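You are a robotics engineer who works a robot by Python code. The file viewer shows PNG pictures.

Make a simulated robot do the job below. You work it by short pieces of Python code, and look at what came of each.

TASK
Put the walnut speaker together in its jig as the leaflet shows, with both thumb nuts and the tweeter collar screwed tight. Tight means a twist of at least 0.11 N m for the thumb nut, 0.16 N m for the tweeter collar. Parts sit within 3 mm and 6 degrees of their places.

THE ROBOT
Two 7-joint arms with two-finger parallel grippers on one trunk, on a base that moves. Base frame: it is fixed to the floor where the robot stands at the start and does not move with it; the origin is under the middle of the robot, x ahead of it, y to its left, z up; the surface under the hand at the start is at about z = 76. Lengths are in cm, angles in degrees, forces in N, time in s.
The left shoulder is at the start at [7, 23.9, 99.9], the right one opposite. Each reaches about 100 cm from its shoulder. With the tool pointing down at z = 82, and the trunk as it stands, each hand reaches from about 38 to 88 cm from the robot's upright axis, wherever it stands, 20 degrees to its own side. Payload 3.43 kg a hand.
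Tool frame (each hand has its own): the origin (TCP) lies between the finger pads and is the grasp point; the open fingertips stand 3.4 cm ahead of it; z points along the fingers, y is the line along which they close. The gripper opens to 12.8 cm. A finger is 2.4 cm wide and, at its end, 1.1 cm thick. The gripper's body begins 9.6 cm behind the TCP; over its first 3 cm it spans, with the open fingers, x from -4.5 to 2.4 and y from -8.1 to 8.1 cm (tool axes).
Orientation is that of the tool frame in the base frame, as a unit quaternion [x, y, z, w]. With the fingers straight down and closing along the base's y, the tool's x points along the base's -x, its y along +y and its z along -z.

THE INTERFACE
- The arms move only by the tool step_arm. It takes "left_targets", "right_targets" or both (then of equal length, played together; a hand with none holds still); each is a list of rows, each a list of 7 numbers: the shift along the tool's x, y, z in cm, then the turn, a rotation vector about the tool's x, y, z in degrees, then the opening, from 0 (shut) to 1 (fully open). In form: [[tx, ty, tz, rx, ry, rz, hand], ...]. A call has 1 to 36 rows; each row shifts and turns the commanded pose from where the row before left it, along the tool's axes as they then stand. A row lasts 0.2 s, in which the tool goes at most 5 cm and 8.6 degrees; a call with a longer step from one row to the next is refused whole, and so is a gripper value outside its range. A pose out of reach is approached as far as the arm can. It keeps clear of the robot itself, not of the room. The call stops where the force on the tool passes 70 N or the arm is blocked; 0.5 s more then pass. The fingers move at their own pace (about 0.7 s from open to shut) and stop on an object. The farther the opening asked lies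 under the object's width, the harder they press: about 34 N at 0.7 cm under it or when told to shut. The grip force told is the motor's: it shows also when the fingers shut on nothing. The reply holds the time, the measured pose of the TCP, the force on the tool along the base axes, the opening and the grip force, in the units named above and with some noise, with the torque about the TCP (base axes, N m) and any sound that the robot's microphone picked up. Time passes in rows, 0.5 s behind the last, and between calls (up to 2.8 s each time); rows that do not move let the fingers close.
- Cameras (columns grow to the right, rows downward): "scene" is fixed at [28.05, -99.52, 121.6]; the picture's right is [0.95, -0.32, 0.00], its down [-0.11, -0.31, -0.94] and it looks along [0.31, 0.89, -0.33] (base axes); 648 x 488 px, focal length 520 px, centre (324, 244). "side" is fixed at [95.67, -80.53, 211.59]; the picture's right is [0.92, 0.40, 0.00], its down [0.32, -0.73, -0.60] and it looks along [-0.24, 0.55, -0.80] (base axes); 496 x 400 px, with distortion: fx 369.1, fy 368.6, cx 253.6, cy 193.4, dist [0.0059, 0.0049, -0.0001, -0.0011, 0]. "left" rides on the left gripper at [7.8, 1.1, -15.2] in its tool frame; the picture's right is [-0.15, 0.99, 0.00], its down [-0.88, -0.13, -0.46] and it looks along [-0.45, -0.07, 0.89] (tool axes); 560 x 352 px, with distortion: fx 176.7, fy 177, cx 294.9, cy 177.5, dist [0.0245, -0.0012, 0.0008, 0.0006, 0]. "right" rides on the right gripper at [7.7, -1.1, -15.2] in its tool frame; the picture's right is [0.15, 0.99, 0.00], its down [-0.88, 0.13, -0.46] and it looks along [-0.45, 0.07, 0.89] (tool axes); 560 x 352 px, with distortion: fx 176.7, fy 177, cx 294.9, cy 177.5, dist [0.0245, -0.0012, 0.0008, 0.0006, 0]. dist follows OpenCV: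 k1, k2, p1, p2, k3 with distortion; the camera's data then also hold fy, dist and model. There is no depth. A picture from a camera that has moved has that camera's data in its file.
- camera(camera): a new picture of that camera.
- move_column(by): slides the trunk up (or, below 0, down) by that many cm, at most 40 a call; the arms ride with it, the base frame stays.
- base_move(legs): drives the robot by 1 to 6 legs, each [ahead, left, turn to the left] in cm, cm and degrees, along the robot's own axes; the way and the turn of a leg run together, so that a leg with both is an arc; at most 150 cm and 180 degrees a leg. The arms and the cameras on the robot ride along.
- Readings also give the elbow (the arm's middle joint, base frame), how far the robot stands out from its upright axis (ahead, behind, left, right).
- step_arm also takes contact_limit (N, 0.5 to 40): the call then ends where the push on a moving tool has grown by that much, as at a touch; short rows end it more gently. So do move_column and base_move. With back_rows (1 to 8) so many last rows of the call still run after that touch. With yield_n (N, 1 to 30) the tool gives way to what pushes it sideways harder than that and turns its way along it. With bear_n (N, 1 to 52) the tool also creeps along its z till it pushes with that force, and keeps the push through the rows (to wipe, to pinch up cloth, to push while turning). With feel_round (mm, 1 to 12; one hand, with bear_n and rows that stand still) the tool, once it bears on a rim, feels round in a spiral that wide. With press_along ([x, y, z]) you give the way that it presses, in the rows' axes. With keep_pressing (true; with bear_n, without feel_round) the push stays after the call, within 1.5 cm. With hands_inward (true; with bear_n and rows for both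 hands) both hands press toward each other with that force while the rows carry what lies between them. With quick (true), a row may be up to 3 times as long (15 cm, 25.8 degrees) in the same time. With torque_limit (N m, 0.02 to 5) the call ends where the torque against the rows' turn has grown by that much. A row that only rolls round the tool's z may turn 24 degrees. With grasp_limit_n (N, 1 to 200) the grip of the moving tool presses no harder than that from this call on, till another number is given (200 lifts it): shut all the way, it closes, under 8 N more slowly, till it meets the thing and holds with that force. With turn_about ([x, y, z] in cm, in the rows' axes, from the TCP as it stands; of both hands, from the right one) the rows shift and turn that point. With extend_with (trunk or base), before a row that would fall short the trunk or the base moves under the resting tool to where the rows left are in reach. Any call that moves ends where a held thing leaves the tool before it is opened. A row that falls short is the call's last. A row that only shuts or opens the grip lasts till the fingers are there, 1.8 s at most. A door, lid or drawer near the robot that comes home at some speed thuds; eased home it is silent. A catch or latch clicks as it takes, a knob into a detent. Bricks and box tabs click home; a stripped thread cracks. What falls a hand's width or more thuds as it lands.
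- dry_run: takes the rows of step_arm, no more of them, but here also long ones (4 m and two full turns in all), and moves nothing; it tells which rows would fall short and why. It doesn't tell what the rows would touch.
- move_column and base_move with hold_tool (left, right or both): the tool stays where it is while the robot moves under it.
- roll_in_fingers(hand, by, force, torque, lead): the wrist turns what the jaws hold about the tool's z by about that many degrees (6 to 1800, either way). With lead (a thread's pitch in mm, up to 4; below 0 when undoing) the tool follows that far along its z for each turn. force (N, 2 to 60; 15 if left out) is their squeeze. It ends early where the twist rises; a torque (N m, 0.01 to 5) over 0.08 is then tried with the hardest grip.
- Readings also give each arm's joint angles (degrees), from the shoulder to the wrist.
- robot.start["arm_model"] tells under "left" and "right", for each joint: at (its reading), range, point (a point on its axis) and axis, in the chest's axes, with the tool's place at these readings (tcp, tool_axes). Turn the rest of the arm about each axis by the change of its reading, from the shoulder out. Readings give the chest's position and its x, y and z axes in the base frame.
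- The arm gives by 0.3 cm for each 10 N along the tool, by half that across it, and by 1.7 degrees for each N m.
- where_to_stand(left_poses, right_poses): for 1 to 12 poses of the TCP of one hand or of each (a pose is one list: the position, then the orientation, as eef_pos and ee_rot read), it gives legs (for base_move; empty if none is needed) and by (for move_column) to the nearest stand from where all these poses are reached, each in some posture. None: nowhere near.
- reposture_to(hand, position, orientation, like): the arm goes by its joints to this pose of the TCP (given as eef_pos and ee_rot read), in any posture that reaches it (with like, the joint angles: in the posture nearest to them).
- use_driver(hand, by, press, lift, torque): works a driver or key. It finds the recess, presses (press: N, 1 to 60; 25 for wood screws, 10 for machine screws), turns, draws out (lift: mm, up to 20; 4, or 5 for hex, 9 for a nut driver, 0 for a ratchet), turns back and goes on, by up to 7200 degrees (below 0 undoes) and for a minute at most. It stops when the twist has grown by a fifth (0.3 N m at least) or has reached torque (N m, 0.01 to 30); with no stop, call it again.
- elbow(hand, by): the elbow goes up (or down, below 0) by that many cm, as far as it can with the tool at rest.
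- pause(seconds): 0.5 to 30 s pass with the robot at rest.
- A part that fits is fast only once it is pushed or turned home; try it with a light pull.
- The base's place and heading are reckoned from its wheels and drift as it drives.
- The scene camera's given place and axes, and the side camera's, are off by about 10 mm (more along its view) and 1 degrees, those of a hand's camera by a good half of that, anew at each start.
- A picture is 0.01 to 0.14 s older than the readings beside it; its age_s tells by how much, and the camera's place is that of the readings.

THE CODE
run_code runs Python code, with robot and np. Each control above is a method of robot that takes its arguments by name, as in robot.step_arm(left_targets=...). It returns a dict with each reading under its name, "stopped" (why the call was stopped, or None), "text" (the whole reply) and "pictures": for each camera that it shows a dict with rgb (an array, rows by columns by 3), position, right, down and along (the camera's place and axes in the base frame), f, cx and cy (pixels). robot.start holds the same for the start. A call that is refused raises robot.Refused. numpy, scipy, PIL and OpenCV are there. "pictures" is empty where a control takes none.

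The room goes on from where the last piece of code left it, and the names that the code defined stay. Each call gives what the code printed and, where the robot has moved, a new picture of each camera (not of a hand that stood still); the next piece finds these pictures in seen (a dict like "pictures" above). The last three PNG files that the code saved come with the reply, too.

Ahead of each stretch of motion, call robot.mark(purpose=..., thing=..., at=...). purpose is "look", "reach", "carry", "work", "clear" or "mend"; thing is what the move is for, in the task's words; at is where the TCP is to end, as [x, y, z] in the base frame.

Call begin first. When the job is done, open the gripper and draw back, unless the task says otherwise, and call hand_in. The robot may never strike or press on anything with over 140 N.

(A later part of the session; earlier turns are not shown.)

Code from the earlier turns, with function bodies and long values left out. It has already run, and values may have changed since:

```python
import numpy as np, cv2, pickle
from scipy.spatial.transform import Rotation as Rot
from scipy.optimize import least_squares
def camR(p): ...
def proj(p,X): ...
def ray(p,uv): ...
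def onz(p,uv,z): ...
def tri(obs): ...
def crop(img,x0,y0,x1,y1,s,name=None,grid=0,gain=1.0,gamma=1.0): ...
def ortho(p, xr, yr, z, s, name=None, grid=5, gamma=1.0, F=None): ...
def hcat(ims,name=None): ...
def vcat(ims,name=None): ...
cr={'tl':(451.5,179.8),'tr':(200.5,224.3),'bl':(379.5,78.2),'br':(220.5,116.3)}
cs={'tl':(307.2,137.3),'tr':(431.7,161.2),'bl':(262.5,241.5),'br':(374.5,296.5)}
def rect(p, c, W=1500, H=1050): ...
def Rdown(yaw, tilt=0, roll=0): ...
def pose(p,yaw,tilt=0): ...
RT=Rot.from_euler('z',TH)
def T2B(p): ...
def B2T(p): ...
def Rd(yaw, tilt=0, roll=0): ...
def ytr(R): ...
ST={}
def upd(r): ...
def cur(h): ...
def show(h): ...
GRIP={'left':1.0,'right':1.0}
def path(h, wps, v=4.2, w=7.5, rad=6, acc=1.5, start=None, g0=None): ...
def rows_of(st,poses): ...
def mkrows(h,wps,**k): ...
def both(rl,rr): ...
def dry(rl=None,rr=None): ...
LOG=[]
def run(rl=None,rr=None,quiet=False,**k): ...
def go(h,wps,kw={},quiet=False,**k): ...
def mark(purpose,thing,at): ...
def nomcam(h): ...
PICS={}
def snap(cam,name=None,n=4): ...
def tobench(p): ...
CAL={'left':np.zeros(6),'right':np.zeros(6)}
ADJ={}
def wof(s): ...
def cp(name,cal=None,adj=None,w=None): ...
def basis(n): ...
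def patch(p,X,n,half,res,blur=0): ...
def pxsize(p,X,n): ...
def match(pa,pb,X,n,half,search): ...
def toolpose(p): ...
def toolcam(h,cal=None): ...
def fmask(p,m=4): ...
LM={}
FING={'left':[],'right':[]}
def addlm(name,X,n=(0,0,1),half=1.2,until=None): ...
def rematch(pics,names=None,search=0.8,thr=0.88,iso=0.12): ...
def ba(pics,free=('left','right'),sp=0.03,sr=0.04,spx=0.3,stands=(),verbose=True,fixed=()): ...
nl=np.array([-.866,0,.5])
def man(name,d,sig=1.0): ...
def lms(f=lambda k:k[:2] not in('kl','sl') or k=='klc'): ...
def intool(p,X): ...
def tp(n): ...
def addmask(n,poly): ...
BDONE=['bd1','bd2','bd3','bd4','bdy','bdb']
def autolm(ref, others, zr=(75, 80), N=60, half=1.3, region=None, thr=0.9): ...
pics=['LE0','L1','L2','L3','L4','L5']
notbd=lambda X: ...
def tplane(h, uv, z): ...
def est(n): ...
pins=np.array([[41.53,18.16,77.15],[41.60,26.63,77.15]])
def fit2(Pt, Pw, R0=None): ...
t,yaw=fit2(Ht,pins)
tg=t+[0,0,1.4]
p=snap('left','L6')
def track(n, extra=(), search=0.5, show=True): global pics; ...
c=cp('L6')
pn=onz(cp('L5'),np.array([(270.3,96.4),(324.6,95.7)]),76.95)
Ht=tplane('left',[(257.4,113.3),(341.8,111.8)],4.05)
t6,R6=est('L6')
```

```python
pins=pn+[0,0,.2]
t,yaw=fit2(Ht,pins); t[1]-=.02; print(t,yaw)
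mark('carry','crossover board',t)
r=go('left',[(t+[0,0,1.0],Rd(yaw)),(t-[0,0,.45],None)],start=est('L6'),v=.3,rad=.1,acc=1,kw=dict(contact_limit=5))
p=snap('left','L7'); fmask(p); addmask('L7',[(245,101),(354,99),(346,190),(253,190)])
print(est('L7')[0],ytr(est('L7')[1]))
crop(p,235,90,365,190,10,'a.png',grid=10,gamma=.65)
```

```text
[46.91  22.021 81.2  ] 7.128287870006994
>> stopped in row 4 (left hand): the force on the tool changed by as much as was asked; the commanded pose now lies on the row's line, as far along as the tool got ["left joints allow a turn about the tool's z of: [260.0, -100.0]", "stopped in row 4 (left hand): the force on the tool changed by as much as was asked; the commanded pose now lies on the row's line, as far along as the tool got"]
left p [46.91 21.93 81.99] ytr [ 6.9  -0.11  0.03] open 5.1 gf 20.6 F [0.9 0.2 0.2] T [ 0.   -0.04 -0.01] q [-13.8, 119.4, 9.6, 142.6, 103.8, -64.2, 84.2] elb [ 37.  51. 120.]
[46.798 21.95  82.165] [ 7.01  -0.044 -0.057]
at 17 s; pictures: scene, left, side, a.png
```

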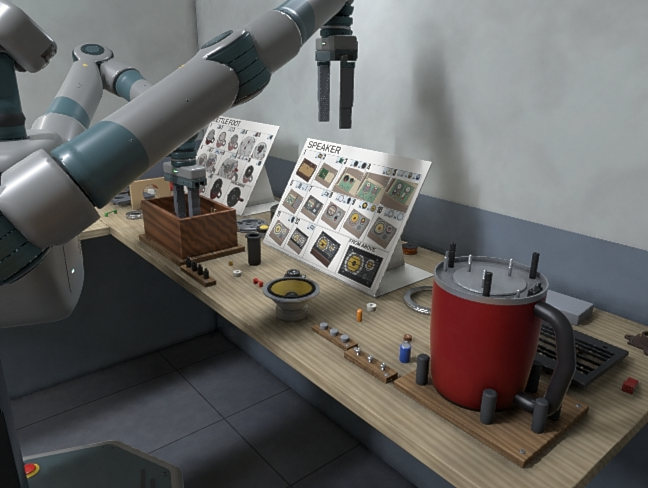

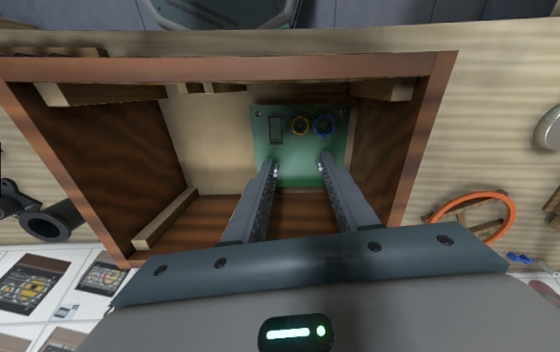

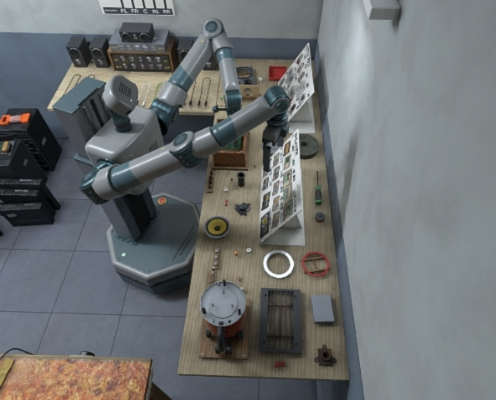

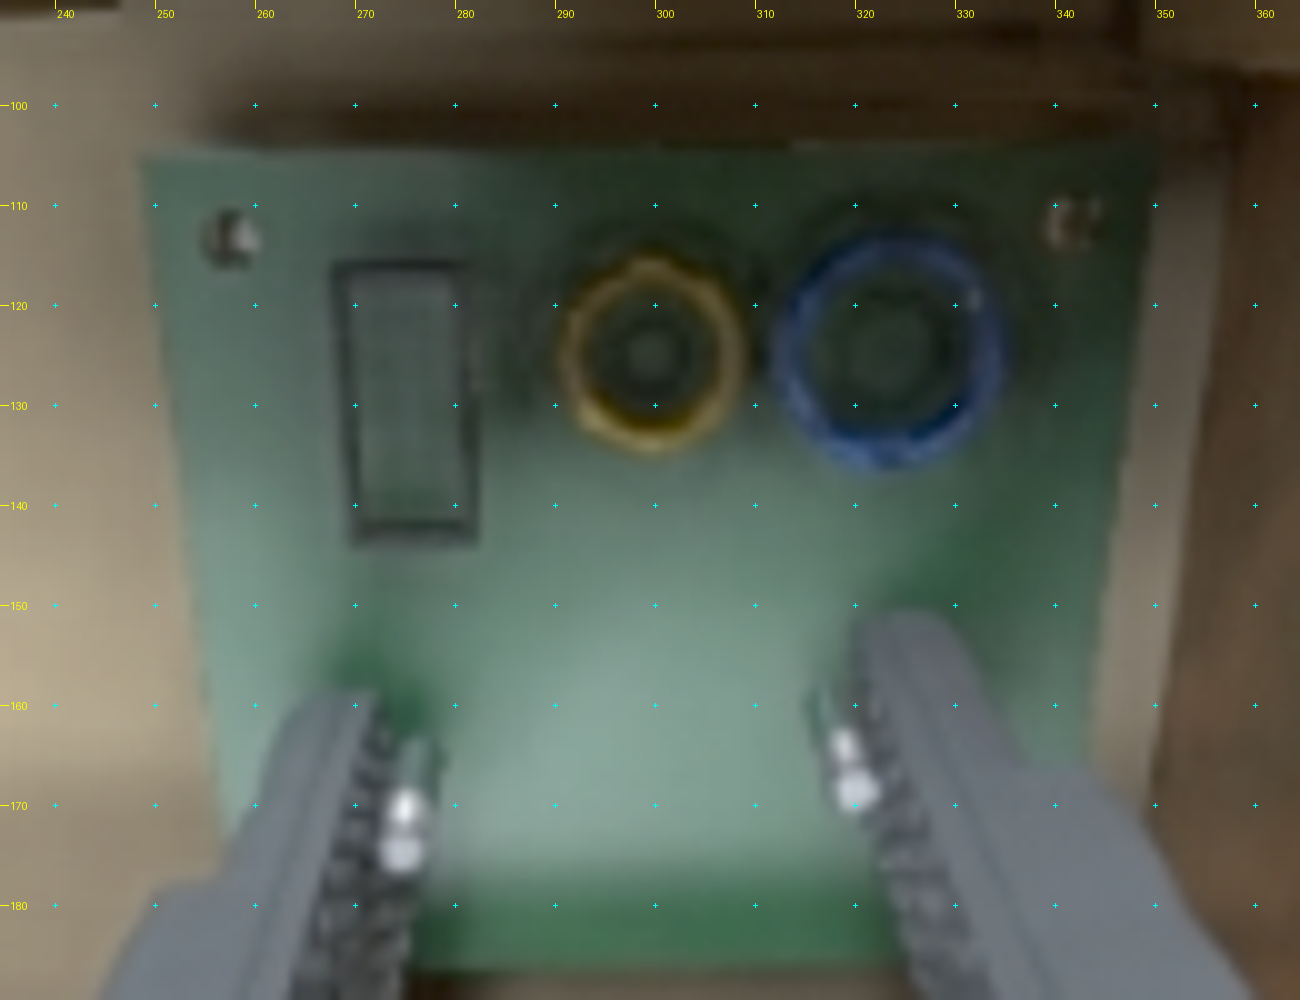

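```python
p=snap('left','L7',12); fmask(p); addmask('L7',[(245,101),(354,99),(346,190),(253,190)])
vcat([hcat([crop(PICS['L7'],250,106,266,122,24,grid=2,gamma=.6),crop(PICS['L7'],334,104,350,120,24,grid=2,gamma=.6,gain=2.5)]),hcat([crop(PICS['L7'],415,42,465,92,8,grid=5),crop(PICS['L7'],0,50,90,115,6,grid=5),crop(PICS['L7'],105,225,160,275,8,grid=5)])],'a.png')
print(LOG[-1])
```

```text
clock: 16.6
left_eef_pos: [35.48, 37.72, 81.99]
left_ee_rot: [-0.247, 0.969, 0.0, -0.001]
left_force: [0.8, 0.5, 0.2]
left_torque: [0.02, -0.04, -0.01]
left_opening: 5.1
left_grasp_force: 20.6
left_joint angles: [-13.8, 119.4, 9.6, 142.6, 103.8, -64.2, 84.2]
left_elbow: [15.31, 60.98, 119.81]
right_eef_pos: [65.99, 9.1, 112.29]
right_ee_rot: [0.0, 1.0, -0.001, -0.001]
right_force: [0.6, -0.7, 0.5]
right_torque: [0.01, 0.0, 0.01]
right_opening: 12.79
right_grasp_force: 0.1
right_joint angles: [120.9, -15.3, -85.3, 22.9, -73.7, 115.5, -136.8]
right_elbow: [41.8, -9.59, 120.59]
left joints allow a turn about the tool's z of: [260.0, -100.0]
trunk travel left (down, up): [-47.8, 46.2]
robot x, y, heading: [0.17, 0.23, 0.1]
stands out: [71.8, 29.9, 69.9, 31.1]
chest position: [0.31, 0.07, 99.71]
chest axes: [[1.0, 0.0, -0.0034], [0.0, 1.0, -0.0022], [0.0034, 0.0022, 1.0]]
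stopped in row 4 (left hand): the force on the tool changed by as much as was asked; the commanded pose now lies on the row's line, as far along as the tool got
at 17 s; pictures: a.png
```

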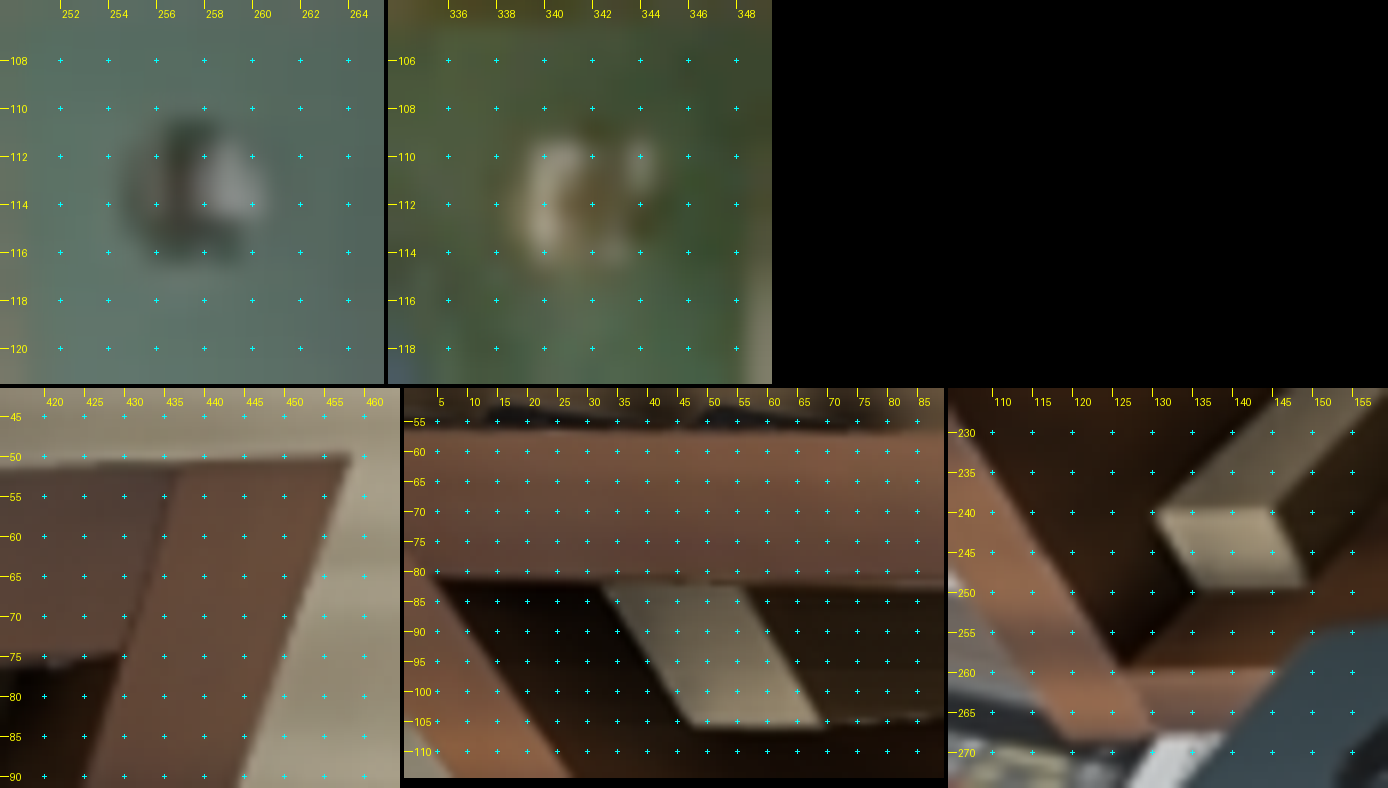

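```python
for k,uv in dict(boxNL=(458.6,49.4),boxNRi=(4,80.8),boxNLi=(430,74.5),boxFR=(118.5,268.3),boxFRi=(125.3,259.5),postFR=(140,244.3)).items(): LM[k]['man']['L7']=np.array(uv,float)
pics=pics+['L7']
rematch(pics,search=.5,thr=.88); ba(pics,free=('left',),sp=.07,sr=.08)
pn=onz(cp('L5'),np.array([(270.3,96.4),(324.6,95.7)]),76.95); print(pn)
Ht=tplane('left',[(257.4,113.3),(341.8,111.8)],4.05)
for n in('L6','L7'):
    t6,R6=est(n); print('holes',t6+R6.apply(Ht), t6,ytr(R6))
print(onz(cp('L7'),np.array([(259.7,113),(344.3,110.5)]),77.7))
```

```text
left cal [-0.322 -0.032  0.4   -0.165  0.225  0.342] sd [0.046 0.043 0.053 0.117 0.123 0.082] finger rms 0.24016920353298896
  LE0 55 med px 0.07 [-0.018  0.034 -0.068  0.006  0.    -0.021]
  L1 24 med px 0.04 [-0.023  0.025 -0.     0.041  0.022 -0.009]
  L2 96 med px 0.10 [ 0.024  0.038 -0.04   0.011 -0.019  0.035]
  L3 37 med px 0.13 [-0.003  0.041  0.122 -0.011 -0.024  0.003]
  L4 18 med px 0.13 [ 0.036 -0.052  0.071 -0.086 -0.048  0.043]
  L5 71 med px 0.09 [-0.048  0.028  0.059  0.073 -0.021 -0.013]
  L6 23 med px 0.09 [-0.075 -0.081 -0.002 -0.039  0.054 -0.022]
  L7 20 med px 0.12 [ 0.106 -0.033 -0.142  0.023  0.046 -0.027]
fw 1.1318125964721513
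[[41.461 18.212 76.95 ]
 [41.541 26.627 76.95 ]]
holes [[41.524 18.232 78.487]
 [41.63  26.733 78.458]] [46.928 22.117 82.556] [ 6.961  0.312 -0.244]
holes [[41.46  18.045 77.977]
 [41.563 26.546 77.971]] [46.892 21.92  82.017] [ 6.983 -0.087 -0.029]
[[41.471 18.228 77.7  ]
 [41.481 26.856 77.7  ]]
at 17 s; pictures: none, as the robot has not moved
```

```python
t,R=est('L7')
mark('carry','crossover board',t+[-.02,.17,-.9])
r=go('left',[(t+[-.02,.17,.05],None),(t+[-.02,.17,-1.25],None)],start=(t,R),v=.25,rad=.02,acc=1,kw=dict(contact_limit=6))
p=snap('left','L8',8); fmask(p); addmask('L8',[(245,101),(354,99),(346,190),(253,190)])
print(est('L8')[0],ytr(est('L8')[1]))
crop(p,235,90,365,190,10,'a.png',grid=10,gamma=.65)
```

```text
>> stopped in row 5 (left hand): the force on the tool changed by as much as was asked; the commanded pose now lies on the row's line, as far along as the tool got ["left joints allow a turn about the tool's z of: [260.0, -100.0]", "stopped in row 5 (left hand): the force on the tool changed by as much as was asked; the commanded pose now lies on the row's line, as far along as the tool got"]
left p [46.99 22.24 81.94] ytr [7.01 0.03 0.11] open 5.1 gf 20.6 F [ 1.3 -0.4 -0.5] T [-0.04 -0.06  0.05] q [-13.6, 119.2, 9.1, 142.6, 103.3, -64.2, 84.2] elb [ 37.  51. 120.]
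[47.012 22.141 81.828] [ 7.095 -0.072  0.109]
at 18 s; pictures: scene, side, a.png
```

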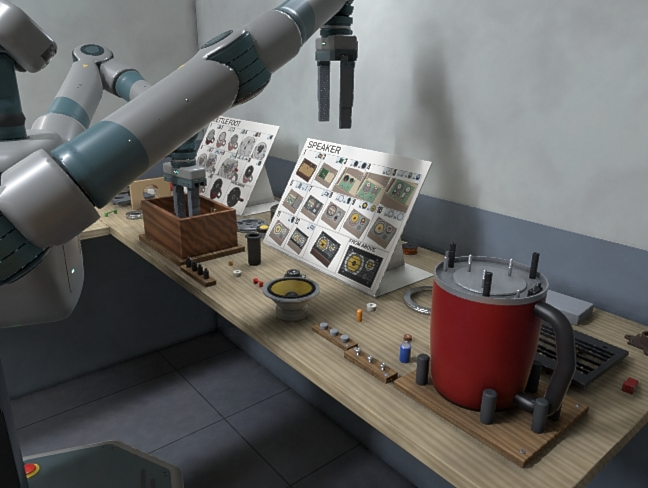

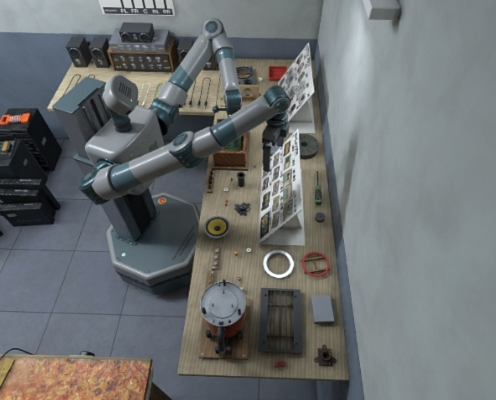

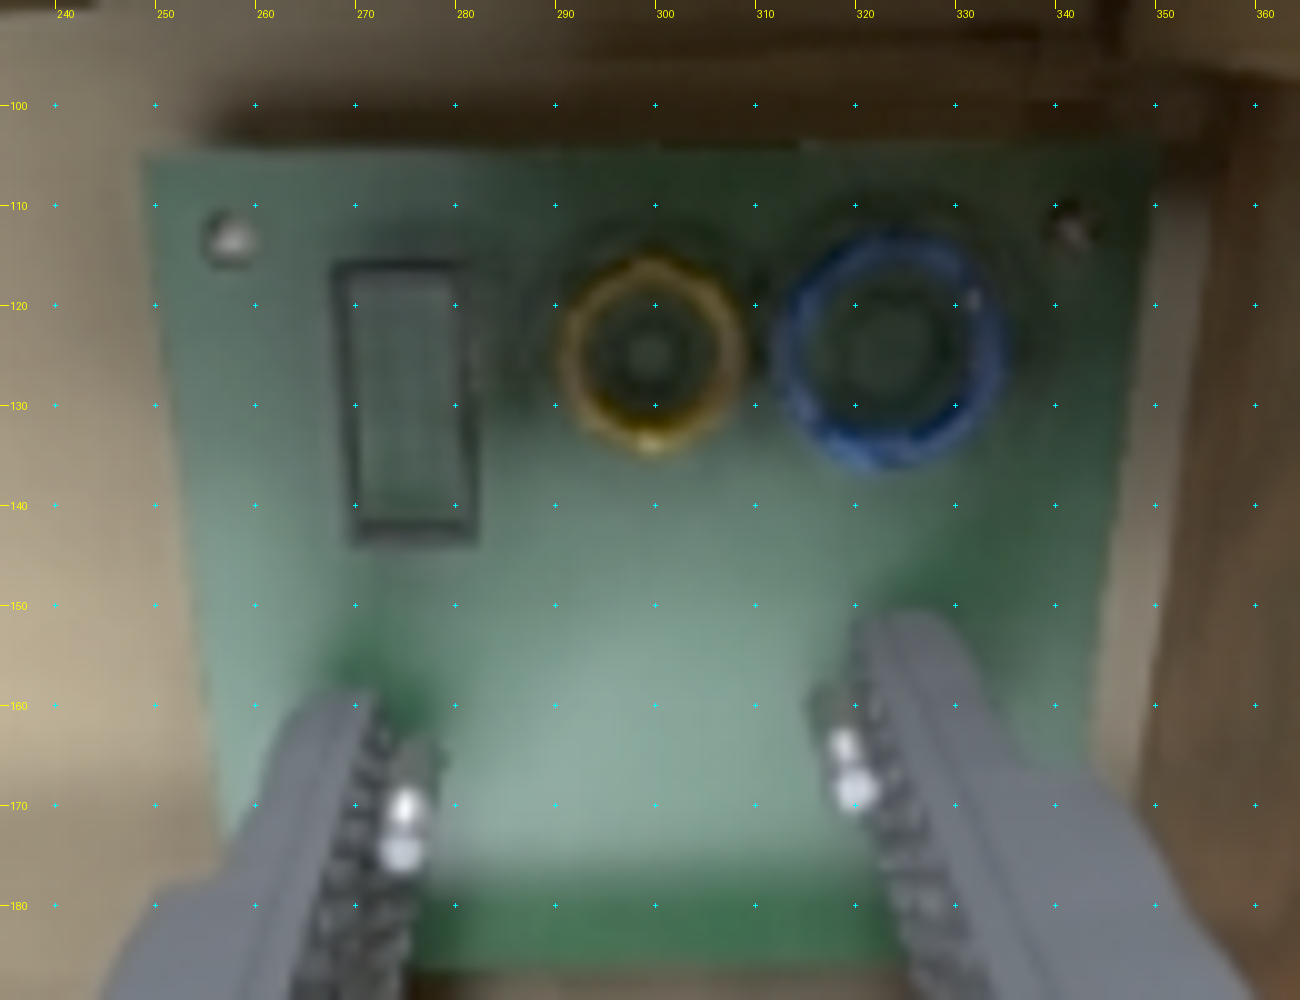

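```python
def still(h,n,g=None): return [[0,0,0,0,0,0,GRIP[h] if g is None else g]]*n
mark('work','crossover board',t+[-.02,.17,-.9])
r=run(still('left',6),bear_n=10)
p=snap('left','L9',8); fmask(p); addmask('L9',[(245,101),(354,99),(346,190),(253,190)])
print(est('L9')[0],ytr(est('L9')[1]))
crop(p,235,90,365,190,10,'a.png',grid=10,gamma=.65)
```

```text
>> None ["left joints allow a turn about the tool's z of: [260.0, -100.0]", 'heard: snap']
left p [46.95 22.22 81.3 ] ytr [7.12 0.03 0.11] open 5.1 gf 20.1 F [2.6 3.1 9.9] T [-0.02 -0.05  0.05] q [-14.7, 119.1, 8.9, 142.7, 102.1, -63.5, 84.9] elb [ 37.  51. 119.]
[47.004 22.16  81.277] [ 7.174 -0.017  0.056]
at 20 s; pictures: scene, left, side, a.png
```

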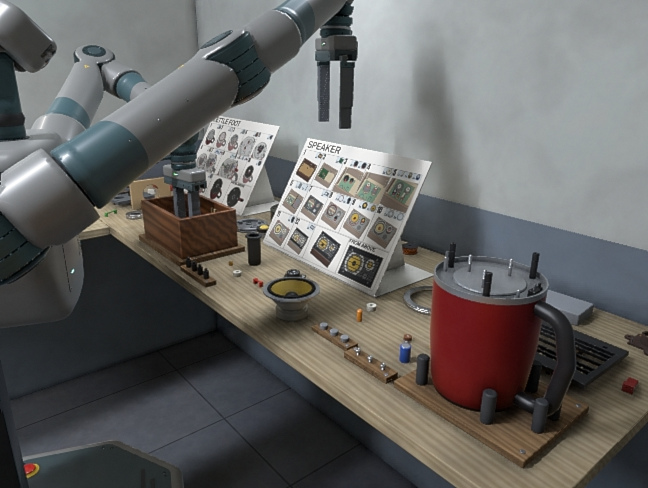

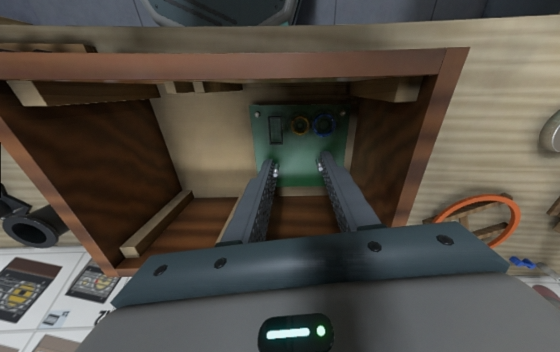

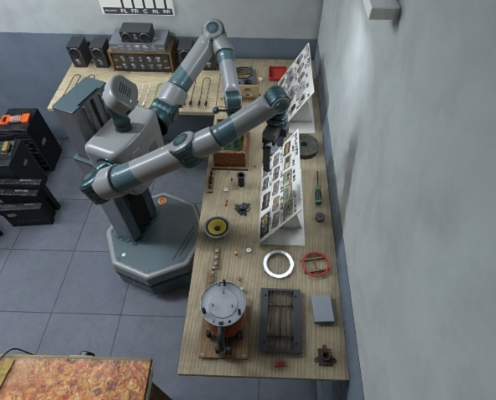

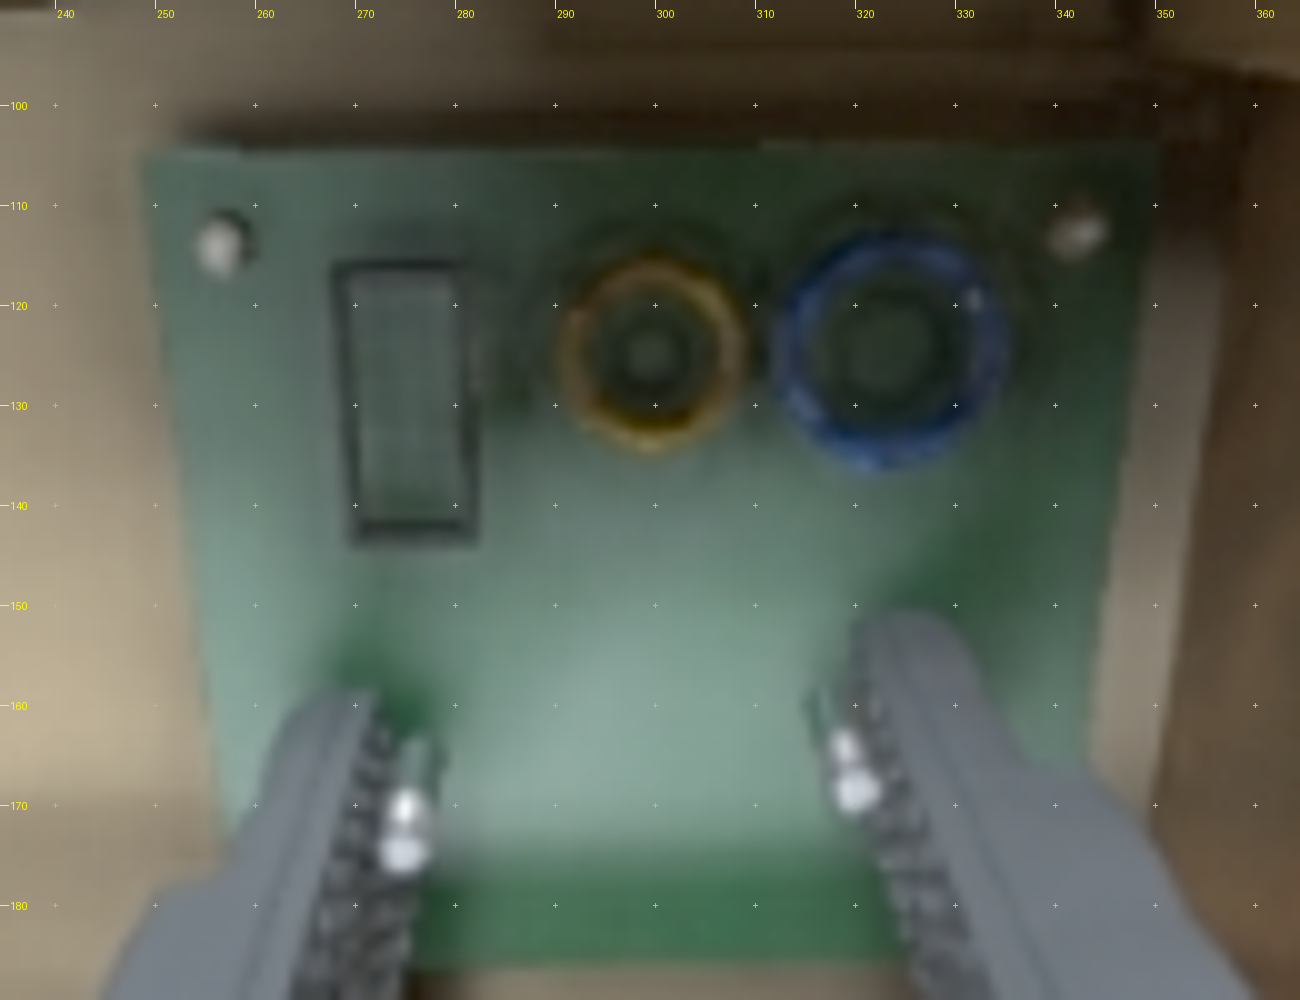

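```python
t,R=est('L9')
tg=(47,24,97)
mark('clear','crossover board',tg)
rl=[[0,0,-.15,0,0,0,.43],[0,0,0,0,0,0,.49]]
GRIP['left']=.49
rl+=mkrows('left',[((t[0],t[1],91),None),(tg,Rd(0),.42)],start=(t+[0,0,.15],R),rad=3,v=3.5)
run(rl)
p=snap('left','L10',6); fmask(p)
crop(p,170,50,370,180,8,'a.png',grid=10,gamma=.8)
crop(PICS['L1'],255,135,305,185,16,'b.png',grid=5,gamma=.7)
```

```text
>> None ["left joints allow a turn about the tool's z of: [250.0, -130.0]"]
left p [47.08 23.85 96.73] ytr [ 0.09 -0.29  0.29] open 5.42 gf 0.1 F [ 0.2 -0.2  0.2] T [ 0.03  0.02 -0.01] q [5.0, 121.1, 14.8, 132.4, 126.0, -83.3, 64.7] elb [ 30.  53. 123.]
at 22 s; pictures: scene, left, side, a.png, b.png
```

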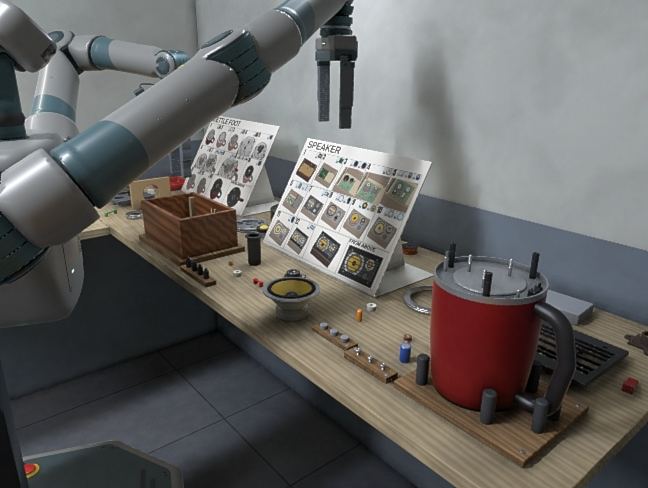

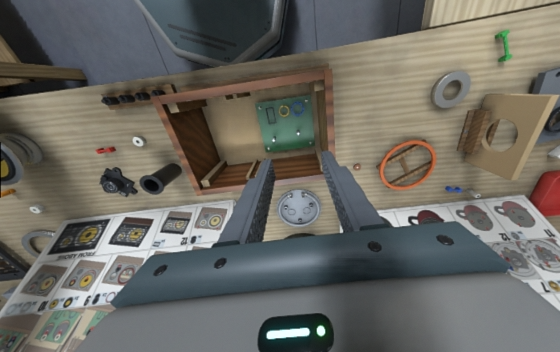

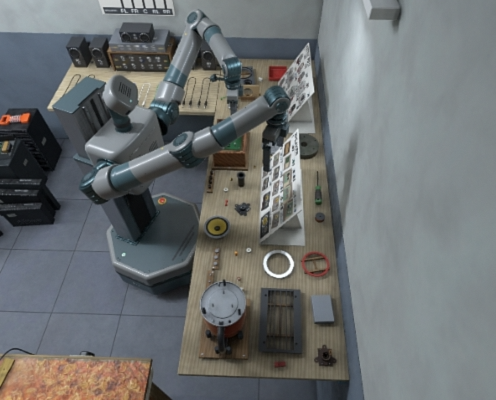

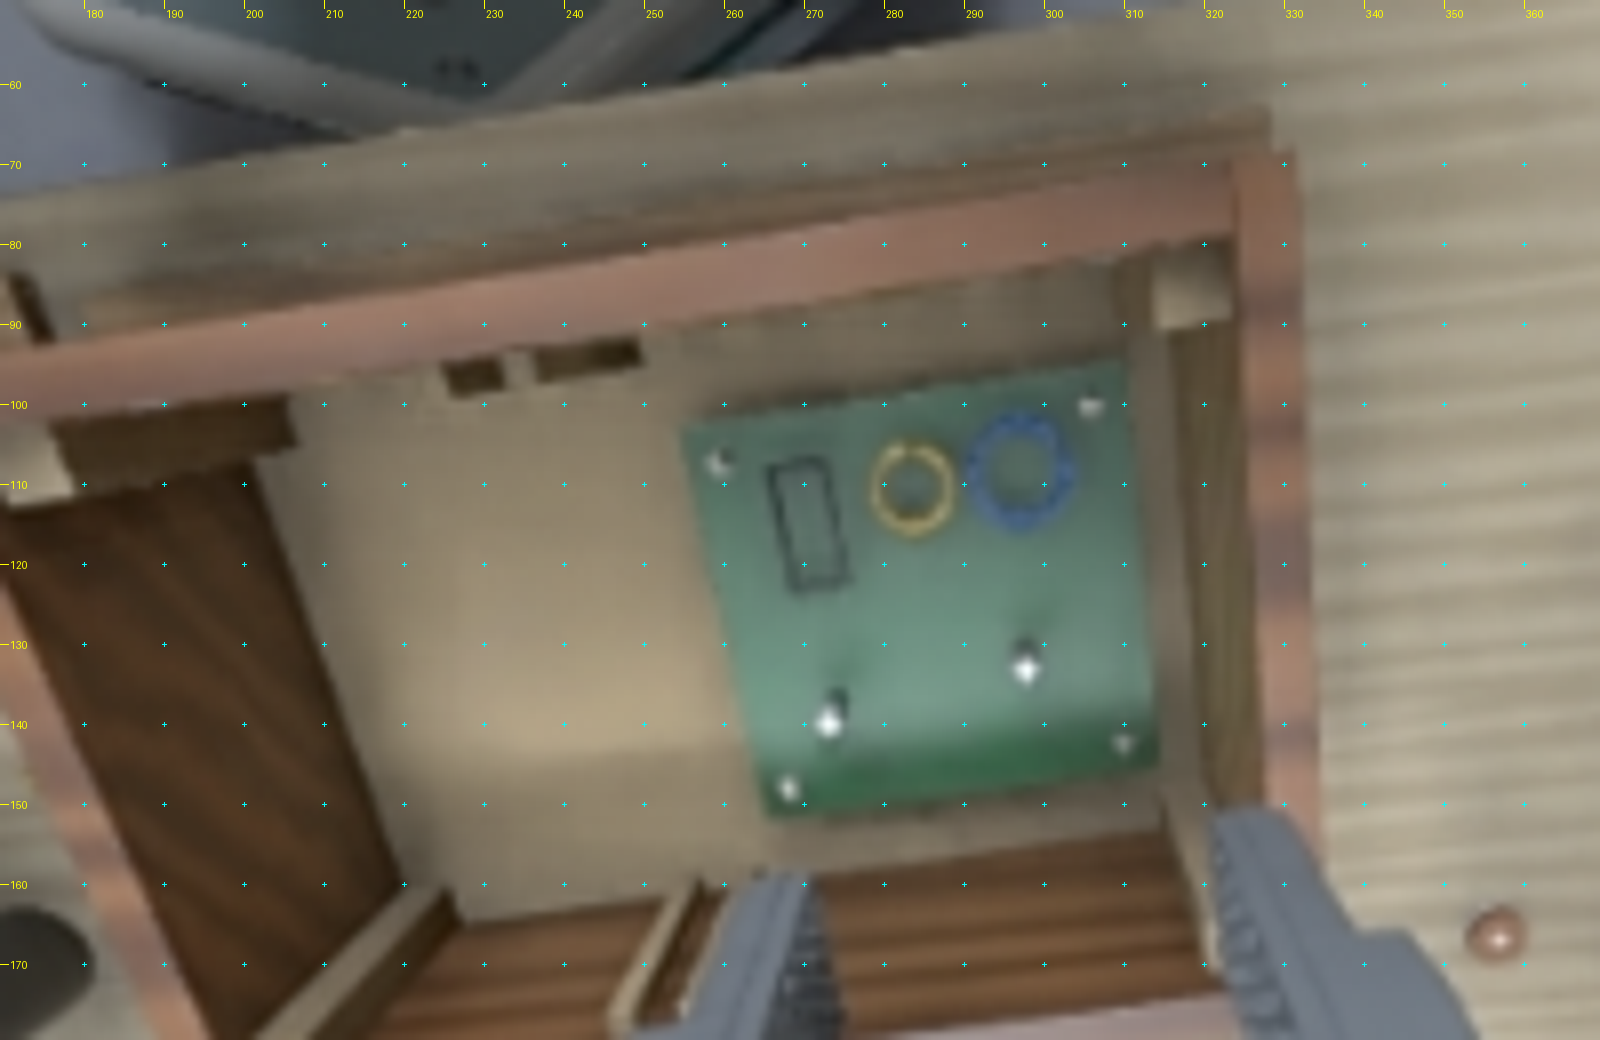

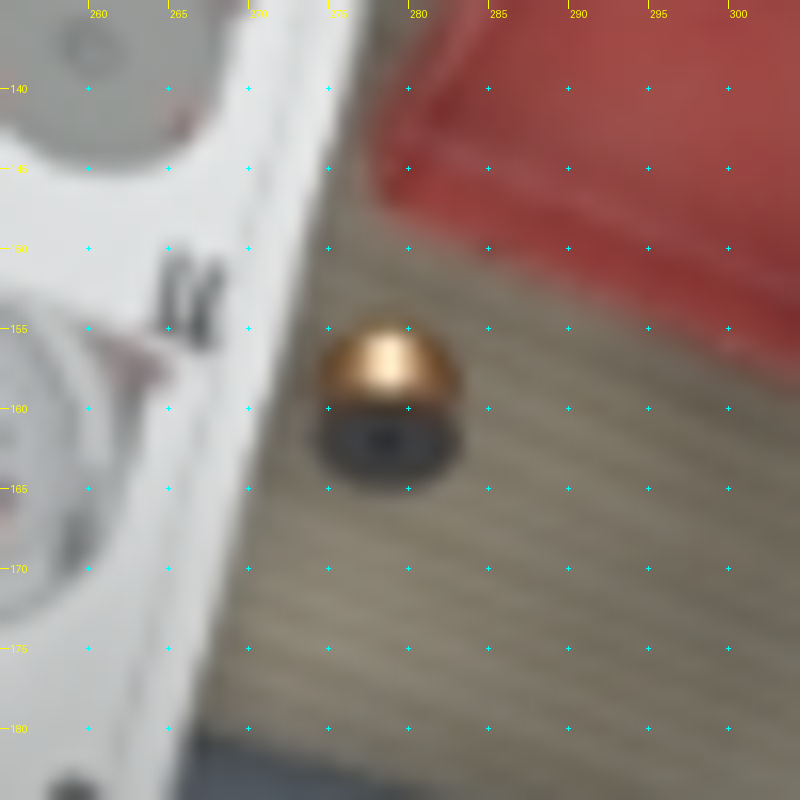

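```python
lib5 = r'''
AM=robot.start['arm_model']
def fk(h,q,full=False):
    m=AM[h]; R=np.eye(3); t=np.zeros(3); pts=[]
    for i in range(7):
        a=np.array(m['axis'][i]); p=np.array(m['point'][i]); pts.append(R@p+t)
        Ri=Rot.from_rotvec(a/np.linalg.norm(a)*np.radians(q[i]-m['at'][i])).as_matrix()
        t=R@(p-Ri@p)+t; R=R@Ri
    A=np.array(m['tool_axes']).T
    return (R@np.array(m['tcp'])+t,R@A,pts) if full else (R@np.array(m['tcp'])+t,R@A)
def chest():
    return B2T(ST['chest position']),RT.inv().as_matrix()@np.array(ST['chest axes']).T
def stand_chest(u,v,hd,z=99.8):
    R=Rot.from_euler('z',hd,degrees=True).as_matrix(); return np.array([u,v,z]),R
def ik(h,pos,R,ch=None,q0=None,wq=0.002):
    c,Rc=ch or chest(); pt=Rc.T@(np.array(pos,float)-c); Rt=Rc.T@R.as_matrix()
    q0=np.array(ST[h+'_joint angles'] if q0 is None else q0,float); rg=np.array(AM[h]['range'])
    def f(q):
        p,M=fk(h,q); return np.r_[p-pt,Rot.from_matrix(Rt.T@M).as_rotvec(degrees=True)*.5,wq*(q-q0)]
    s=least_squares(f,np.clip(q0,rg[:,0]+1.1,rg[:,1]-1.1),bounds=(rg[:,0]+1,rg[:,1]-1))
    el=c+Rc@fk(h,s.x,True)[2][3]
    return s.x,np.linalg.norm(s.fun[:6]),el
def hullpts(op):
    # rough outline of the hand, tool frame
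    P=[]
    def box(x,y,z,d=.5):
        g=[np.linspace(a,b,max(2,int((b-a)/d)+1)) for a,b in(x,y,z)]
        G=np.stack(np.meshgrid(*g,indexing='ij'),-1); m=np.zeros(G.shape[:3],bool); m[[0,-1]]=1; m[:,[0,-1]]=1; m[:,:,[0,-1]]=1
        return G[m]
    o=op/2; D={}
    D['finger']=np.vstack([box((-1.2,1.2),sorted((s*o,s*(o+1.1))),(.3,3.4),.3) for s in(1,-1)]+[box((-1.3,1.3),sorted((s*o,s*(o+1.7))),(-9.6,.3)) for s in(1,-1)])
    D['body']=box((-4.5,2.4),(-8.1,8.1),(-15,-9.6))
    D['wrist']=box((-4.2,4.2),(-4.2,4.2),(-28,-15),1)
    D['cam']=box((5,11.5),(-3.5,3.5),(-19.5,-13.5),1)
    return D
def dbox(X,lo,hi):
    c=(np.array(lo)+hi)/2; e=(np.array(hi)-lo)/2; q=np.abs(X-c)-e
    return np.linalg.norm(np.maximum(q,0),axis=-1)+np.minimum(q.max(-1),0)
def dleaf(X,u0,v0,v1,L=30.3):
    Y=X-np.array([u0,0,75.2]); s=Y[:,0]*.5+Y[:,2]*.866; n=-Y[:,0]*.866+Y[:,2]*.5
    return dbox(np.stack([s,Y[:,1],n],1),(0,v0,-.4),(L,v1,0))
OBS={'wall':lambda X:91.3-X[:,0],'table':lambda X:X[:,2]-75.2}
def clear(pos,R,op,obs=None):
    out={}
    for k,P in hullpts(op).items():
        X=np.array(pos)+R.apply(P)
        for o,f in OBS.items():
            if obs and o not in obs: continue
            d=f(X).min()
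            if d<out.get(o,(99,))[0]: out[o]=(round(float(d),1),k)
    return {k:v for k,v in out.items() if v[0]<6}
'''
open('lib5.py','w').write(lib5); exec(lib5)
for h in('left','right'):
    c,Rc=chest(); p,M=fk(h,ST[h+'_joint angles']); print(c+Rc@p,cur(h)[0])
hcat([crop(PICS['RI0'],205,130,265,190,9,grid=5),crop(PICS['RI0'],330,145,390,205,9,grid=5)],'a.png')
pics=pics+['L10','RI0']
n1=autolm('L10',['LE0','L2','L5','RI0'],region=lambda X:not(35<X[0]<53 and 6<X[1]<47))+autolm('RI0',['LE0','L2','L5','L10'],region=lambda X:X[0]<60)
for k,uv in dict(boxNL=(331.5,68.2),boxNLi=(323.8,79)).items(): LM[k]['man']['L10']=np.array(uv,float)
for se in(1.5,.6):
    rematch(pics,search=se,thr=.88); ba(pics,sp=.07,sr=.08,verbose=se<1)
c=cp('L1')
for z in(77,77.4,77.8): print(z,onz(c,(278.7,162.0),z))
print(onz(c,np.array([(274,162),(283.3,162),(278.7,165.3)]),77.3),onz(c,(278.7,154.7),75.2))
print('leaflet K corners',onz(c,np.array([(278.5,126.7),(57,27.7)]),75.4))
K=np.array([l['X'] for k,l in LM.items() if k[:2]=='kl' and k!='klc' and len(l['obs'])>1]); print(np.polyfit(K[:,2]-75.2,K[:,0],1),len(K))
K=np.array([l['X'] for k,l in LM.items() if k[:2]=='sl' and len(l['obs'])>1]); print(np.polyfit(K[:,2]-75.2,K[:,0],1),len(K))
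def onplane(p,uv,X0,n):
    v=ray(p,uv); return p['position']+v*(((np.array(X0)-p['position'])@n)/(v@n))[...,None]
print(onplane(c,np.array([(278.5,126.7),(251.5,239.5)]),(69,0,75.2),nl))
print(onplane(cp('RI0'),np.array([cr[k] for k in('tl','tr','bl','br')]),(60,0,75.2),nl))
```

```text
[46.528 23.699 96.963] [47.076 23.854 96.73 ]
[ 64.107 -16.257 112.516] [ 64.66  -15.937 112.31 ]
left cal [-0.31  -0.019  0.387 -0.126  0.192  0.324] sd [0.04  0.04  0.053 0.108 0.106 0.078] finger rms 0.2417377432306479
right cal [ 0.312  0.043  0.998 -0.06   0.404 -0.003] sd [0.158 0.2   0.231 0.314 0.167 0.142] finger rms None
  LE0 65 med px 0.09 [ 0.005  0.071 -0.065 -0.027 -0.002 -0.013]
  L1 29 med px 0.05 [-0.032  0.017  0.005  0.017  0.028 -0.02 ]
  L2 114 med px 0.10 [ 0.04   0.049 -0.026  0.032 -0.039  0.026]
  L3 41 med px 0.12 [ 0.015  0.045  0.132  0.019 -0.028 -0.01 ]
  L4 18 med px 0.19 [ 0.051 -0.038  0.072 -0.078 -0.04   0.02 ]
  L5 96 med px 0.11 [-0.017  0.024  0.075  0.081  0.004 -0.024]
  L6 24 med px 0.10 [-0.055 -0.085 -0.002 -0.038  0.063 -0.04 ]
  L7 22 med px 0.12 [ 0.127 -0.035 -0.142  0.023  0.054 -0.033]
  L10 98 med px 0.09 [-0.144 -0.055 -0.038 -0.03  -0.014  0.076]
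  RI0 69 med px 0.05 [ 0.009  0.008 -0.012  0.006 -0.003  0.003]
fw 1.1324555403101964
77 [80.95  79.147 77.   ]
77.4 [80.601 78.985 77.4  ]
77.8 [80.252 78.822 77.8  ]
[[81.343 77.659 77.3  ]
 [80.045 80.369 77.3  ]
 [82.055 79.661 77.3  ]] [79.535 78.489 75.2  ]
leaflet K corners [[69.968 73.977 75.4  ]
 [69.652 31.294 75.4  ]]
[ 0.579 68.881] 22
[ 0.574 59.87 ] 55
[[ 69.538  73.778  76.131]
 [ 84.508  73.828 102.06 ]]
[[ 75.653   6.618 102.311]
 [ 75.314 -35.566 101.723]
 [ 60.731   6.916  76.466]
 [ 60.07  -35.341  75.321]]
at 22 s; pictures: a.png
```

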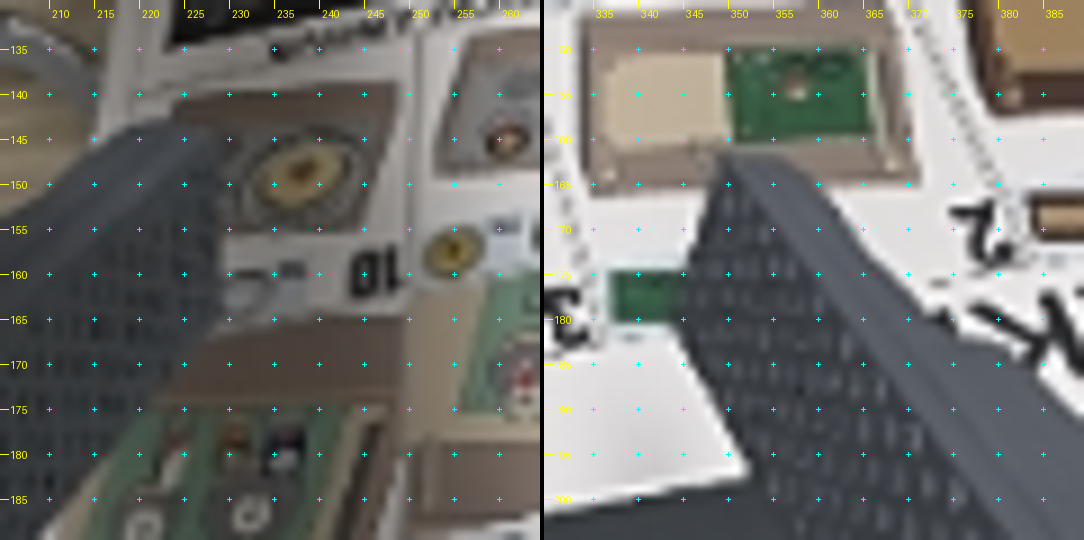

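```python
FING['right']=[(-1,1,12.79,(229.2,144.2)),(-1,-1,12.79,(229.3,163.8)),(1,1,12.79,(349.3,161.5)),(1,-1,12.79,(343.5,179.0))]
ba(pics,sp=.07,sr=.08,verbose=False); print(CAL)
def pnp(n,pts):
    X=np.array([a for a,b in pts],float); U=np.array([b for a,b in pts],float)
    f=lambda a:np.r_[(proj(cp(n,adj={n:a}),X)-U).ravel(),a/3]
    s=least_squares(f,np.zeros(6),loss='soft_l1'); ADJ[n]=s.x; print(n,s.x,np.round(s.fun[:-6].reshape(-1,2),1).tolist())
sl=onplane(cp('RI0'),np.array([cr[k] for k in('tl','tr','bl','br')]),(59.9,0,75.2),nl); print(sl)
tn2=onz(cp('RI0'),(201.2,103.3),76.3); print(tn2,LM['tn1']['X'])
pnp('SC1',[(sl[0],cs['tl']),(sl[1],cs['tr']),(sl[2],cs['bl']),(sl[3],cs['br']),((37.95,29.55,86.47),(140.3,200)),((37.75,6.6,86.47),(179.2,219.5)),((52.68,6.5,86.47),(235,209.3)),((52.9,29.45,86.47),(191.5,192)),(LM['tn1']['X'],(236.7,271.3)),(tn2,(371.5,305.5))])
pnp('SI1',[(sl[1],(301.5,210)),(sl[0],(297.5,128.3)),(sl[3],(259.3,243.5)),(LM['tn1']['X'],(225.5,189)),(tn2,(248.2,249.7)),((84.5,73.83,102.06),(308.3,42)),((69.5,73.8,76.1),(277.5,82)),((69.6,31.4,75.5),(287.5,122))])
hcat([crop(PICS['SC1'],365,150,470,310,6,grid=10),crop(PICS['SI1'],255,160,345,255,9,grid=10)],'a.png')
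# wall: top edge of the blue band
def lineuz(obs):
    A=[];b=[]
    for n,uv in obs:
        p=cp(n); v=ray(p,uv); A.append([v[2],-v[0]]); b.append(v[2]*p['position'][0]-v[0]*p['position'][2]); print(n,onz(p,uv,75.2))
    return np.linalg.lstsq(np.array(A),np.array(b),rcond=None)[0]
print(lineuz([('L1',(290,219)),('RI0',(470,209)),('SC1',(500,205)),('SI1',(341,200))]))
print('table edge',onz(cp('L1'),np.array([(308.5,192),(275,183)]),75.2),onz(cp('SI1'),(348.5,379),75.2))
crop(PICS['RI0'],400,130,560,260,6,'b.png',grid=10)
```

```text
{'left': array([-0.306, -0.008,  0.386, -0.108,  0.192,  0.244]), 'right': array([ 0.473,  0.155,  0.951, -0.1  ,  0.404, -0.11 ])}
[[ 75.621   6.636 102.428]
 [ 75.328 -35.381 101.921]
 [ 60.75    6.878  76.673]
 [ 60.15  -35.215  75.633]]
[ 56.015 -38.464  76.3  ] [43.698 -7.633 76.436]
SC1 [-0.985  0.064 -0.632 -0.266 -0.702  0.237] [[-0.2, -0.1], [0.3, 0.8], [-0.2, -1.6], [0.1, -0.1], [0.1, 0.1], [-0.4, 0.3], [0.0, 0.1], [1.2, 0.1], [-1.4, 0.9], [0.3, -1.1]]
SI1 [ 0.869 -0.53   1.704 -0.705  0.014 -0.133] [[0.2, -0.2], [0.1, -0.2], [-0.2, -0.0], [-0.7, 0.4], [0.8, -0.3], [0.3, -0.3], [0.7, -0.3], [-8.2, 10.7]]
L1 [116.577 102.226  75.2  ]
RI0 [109.579  37.628  75.2  ]
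SC1 [149.127  -9.028  75.2  ]
SI1 [ 97.339 -11.371  75.2  ]
[93.17  90.558]
table edge [[92.791 98.485 75.2  ]
 [93.233 83.355 75.2  ]] [ 91.415 -86.043  75.2  ]
at 22 s; pictures: a.png, b.png
```

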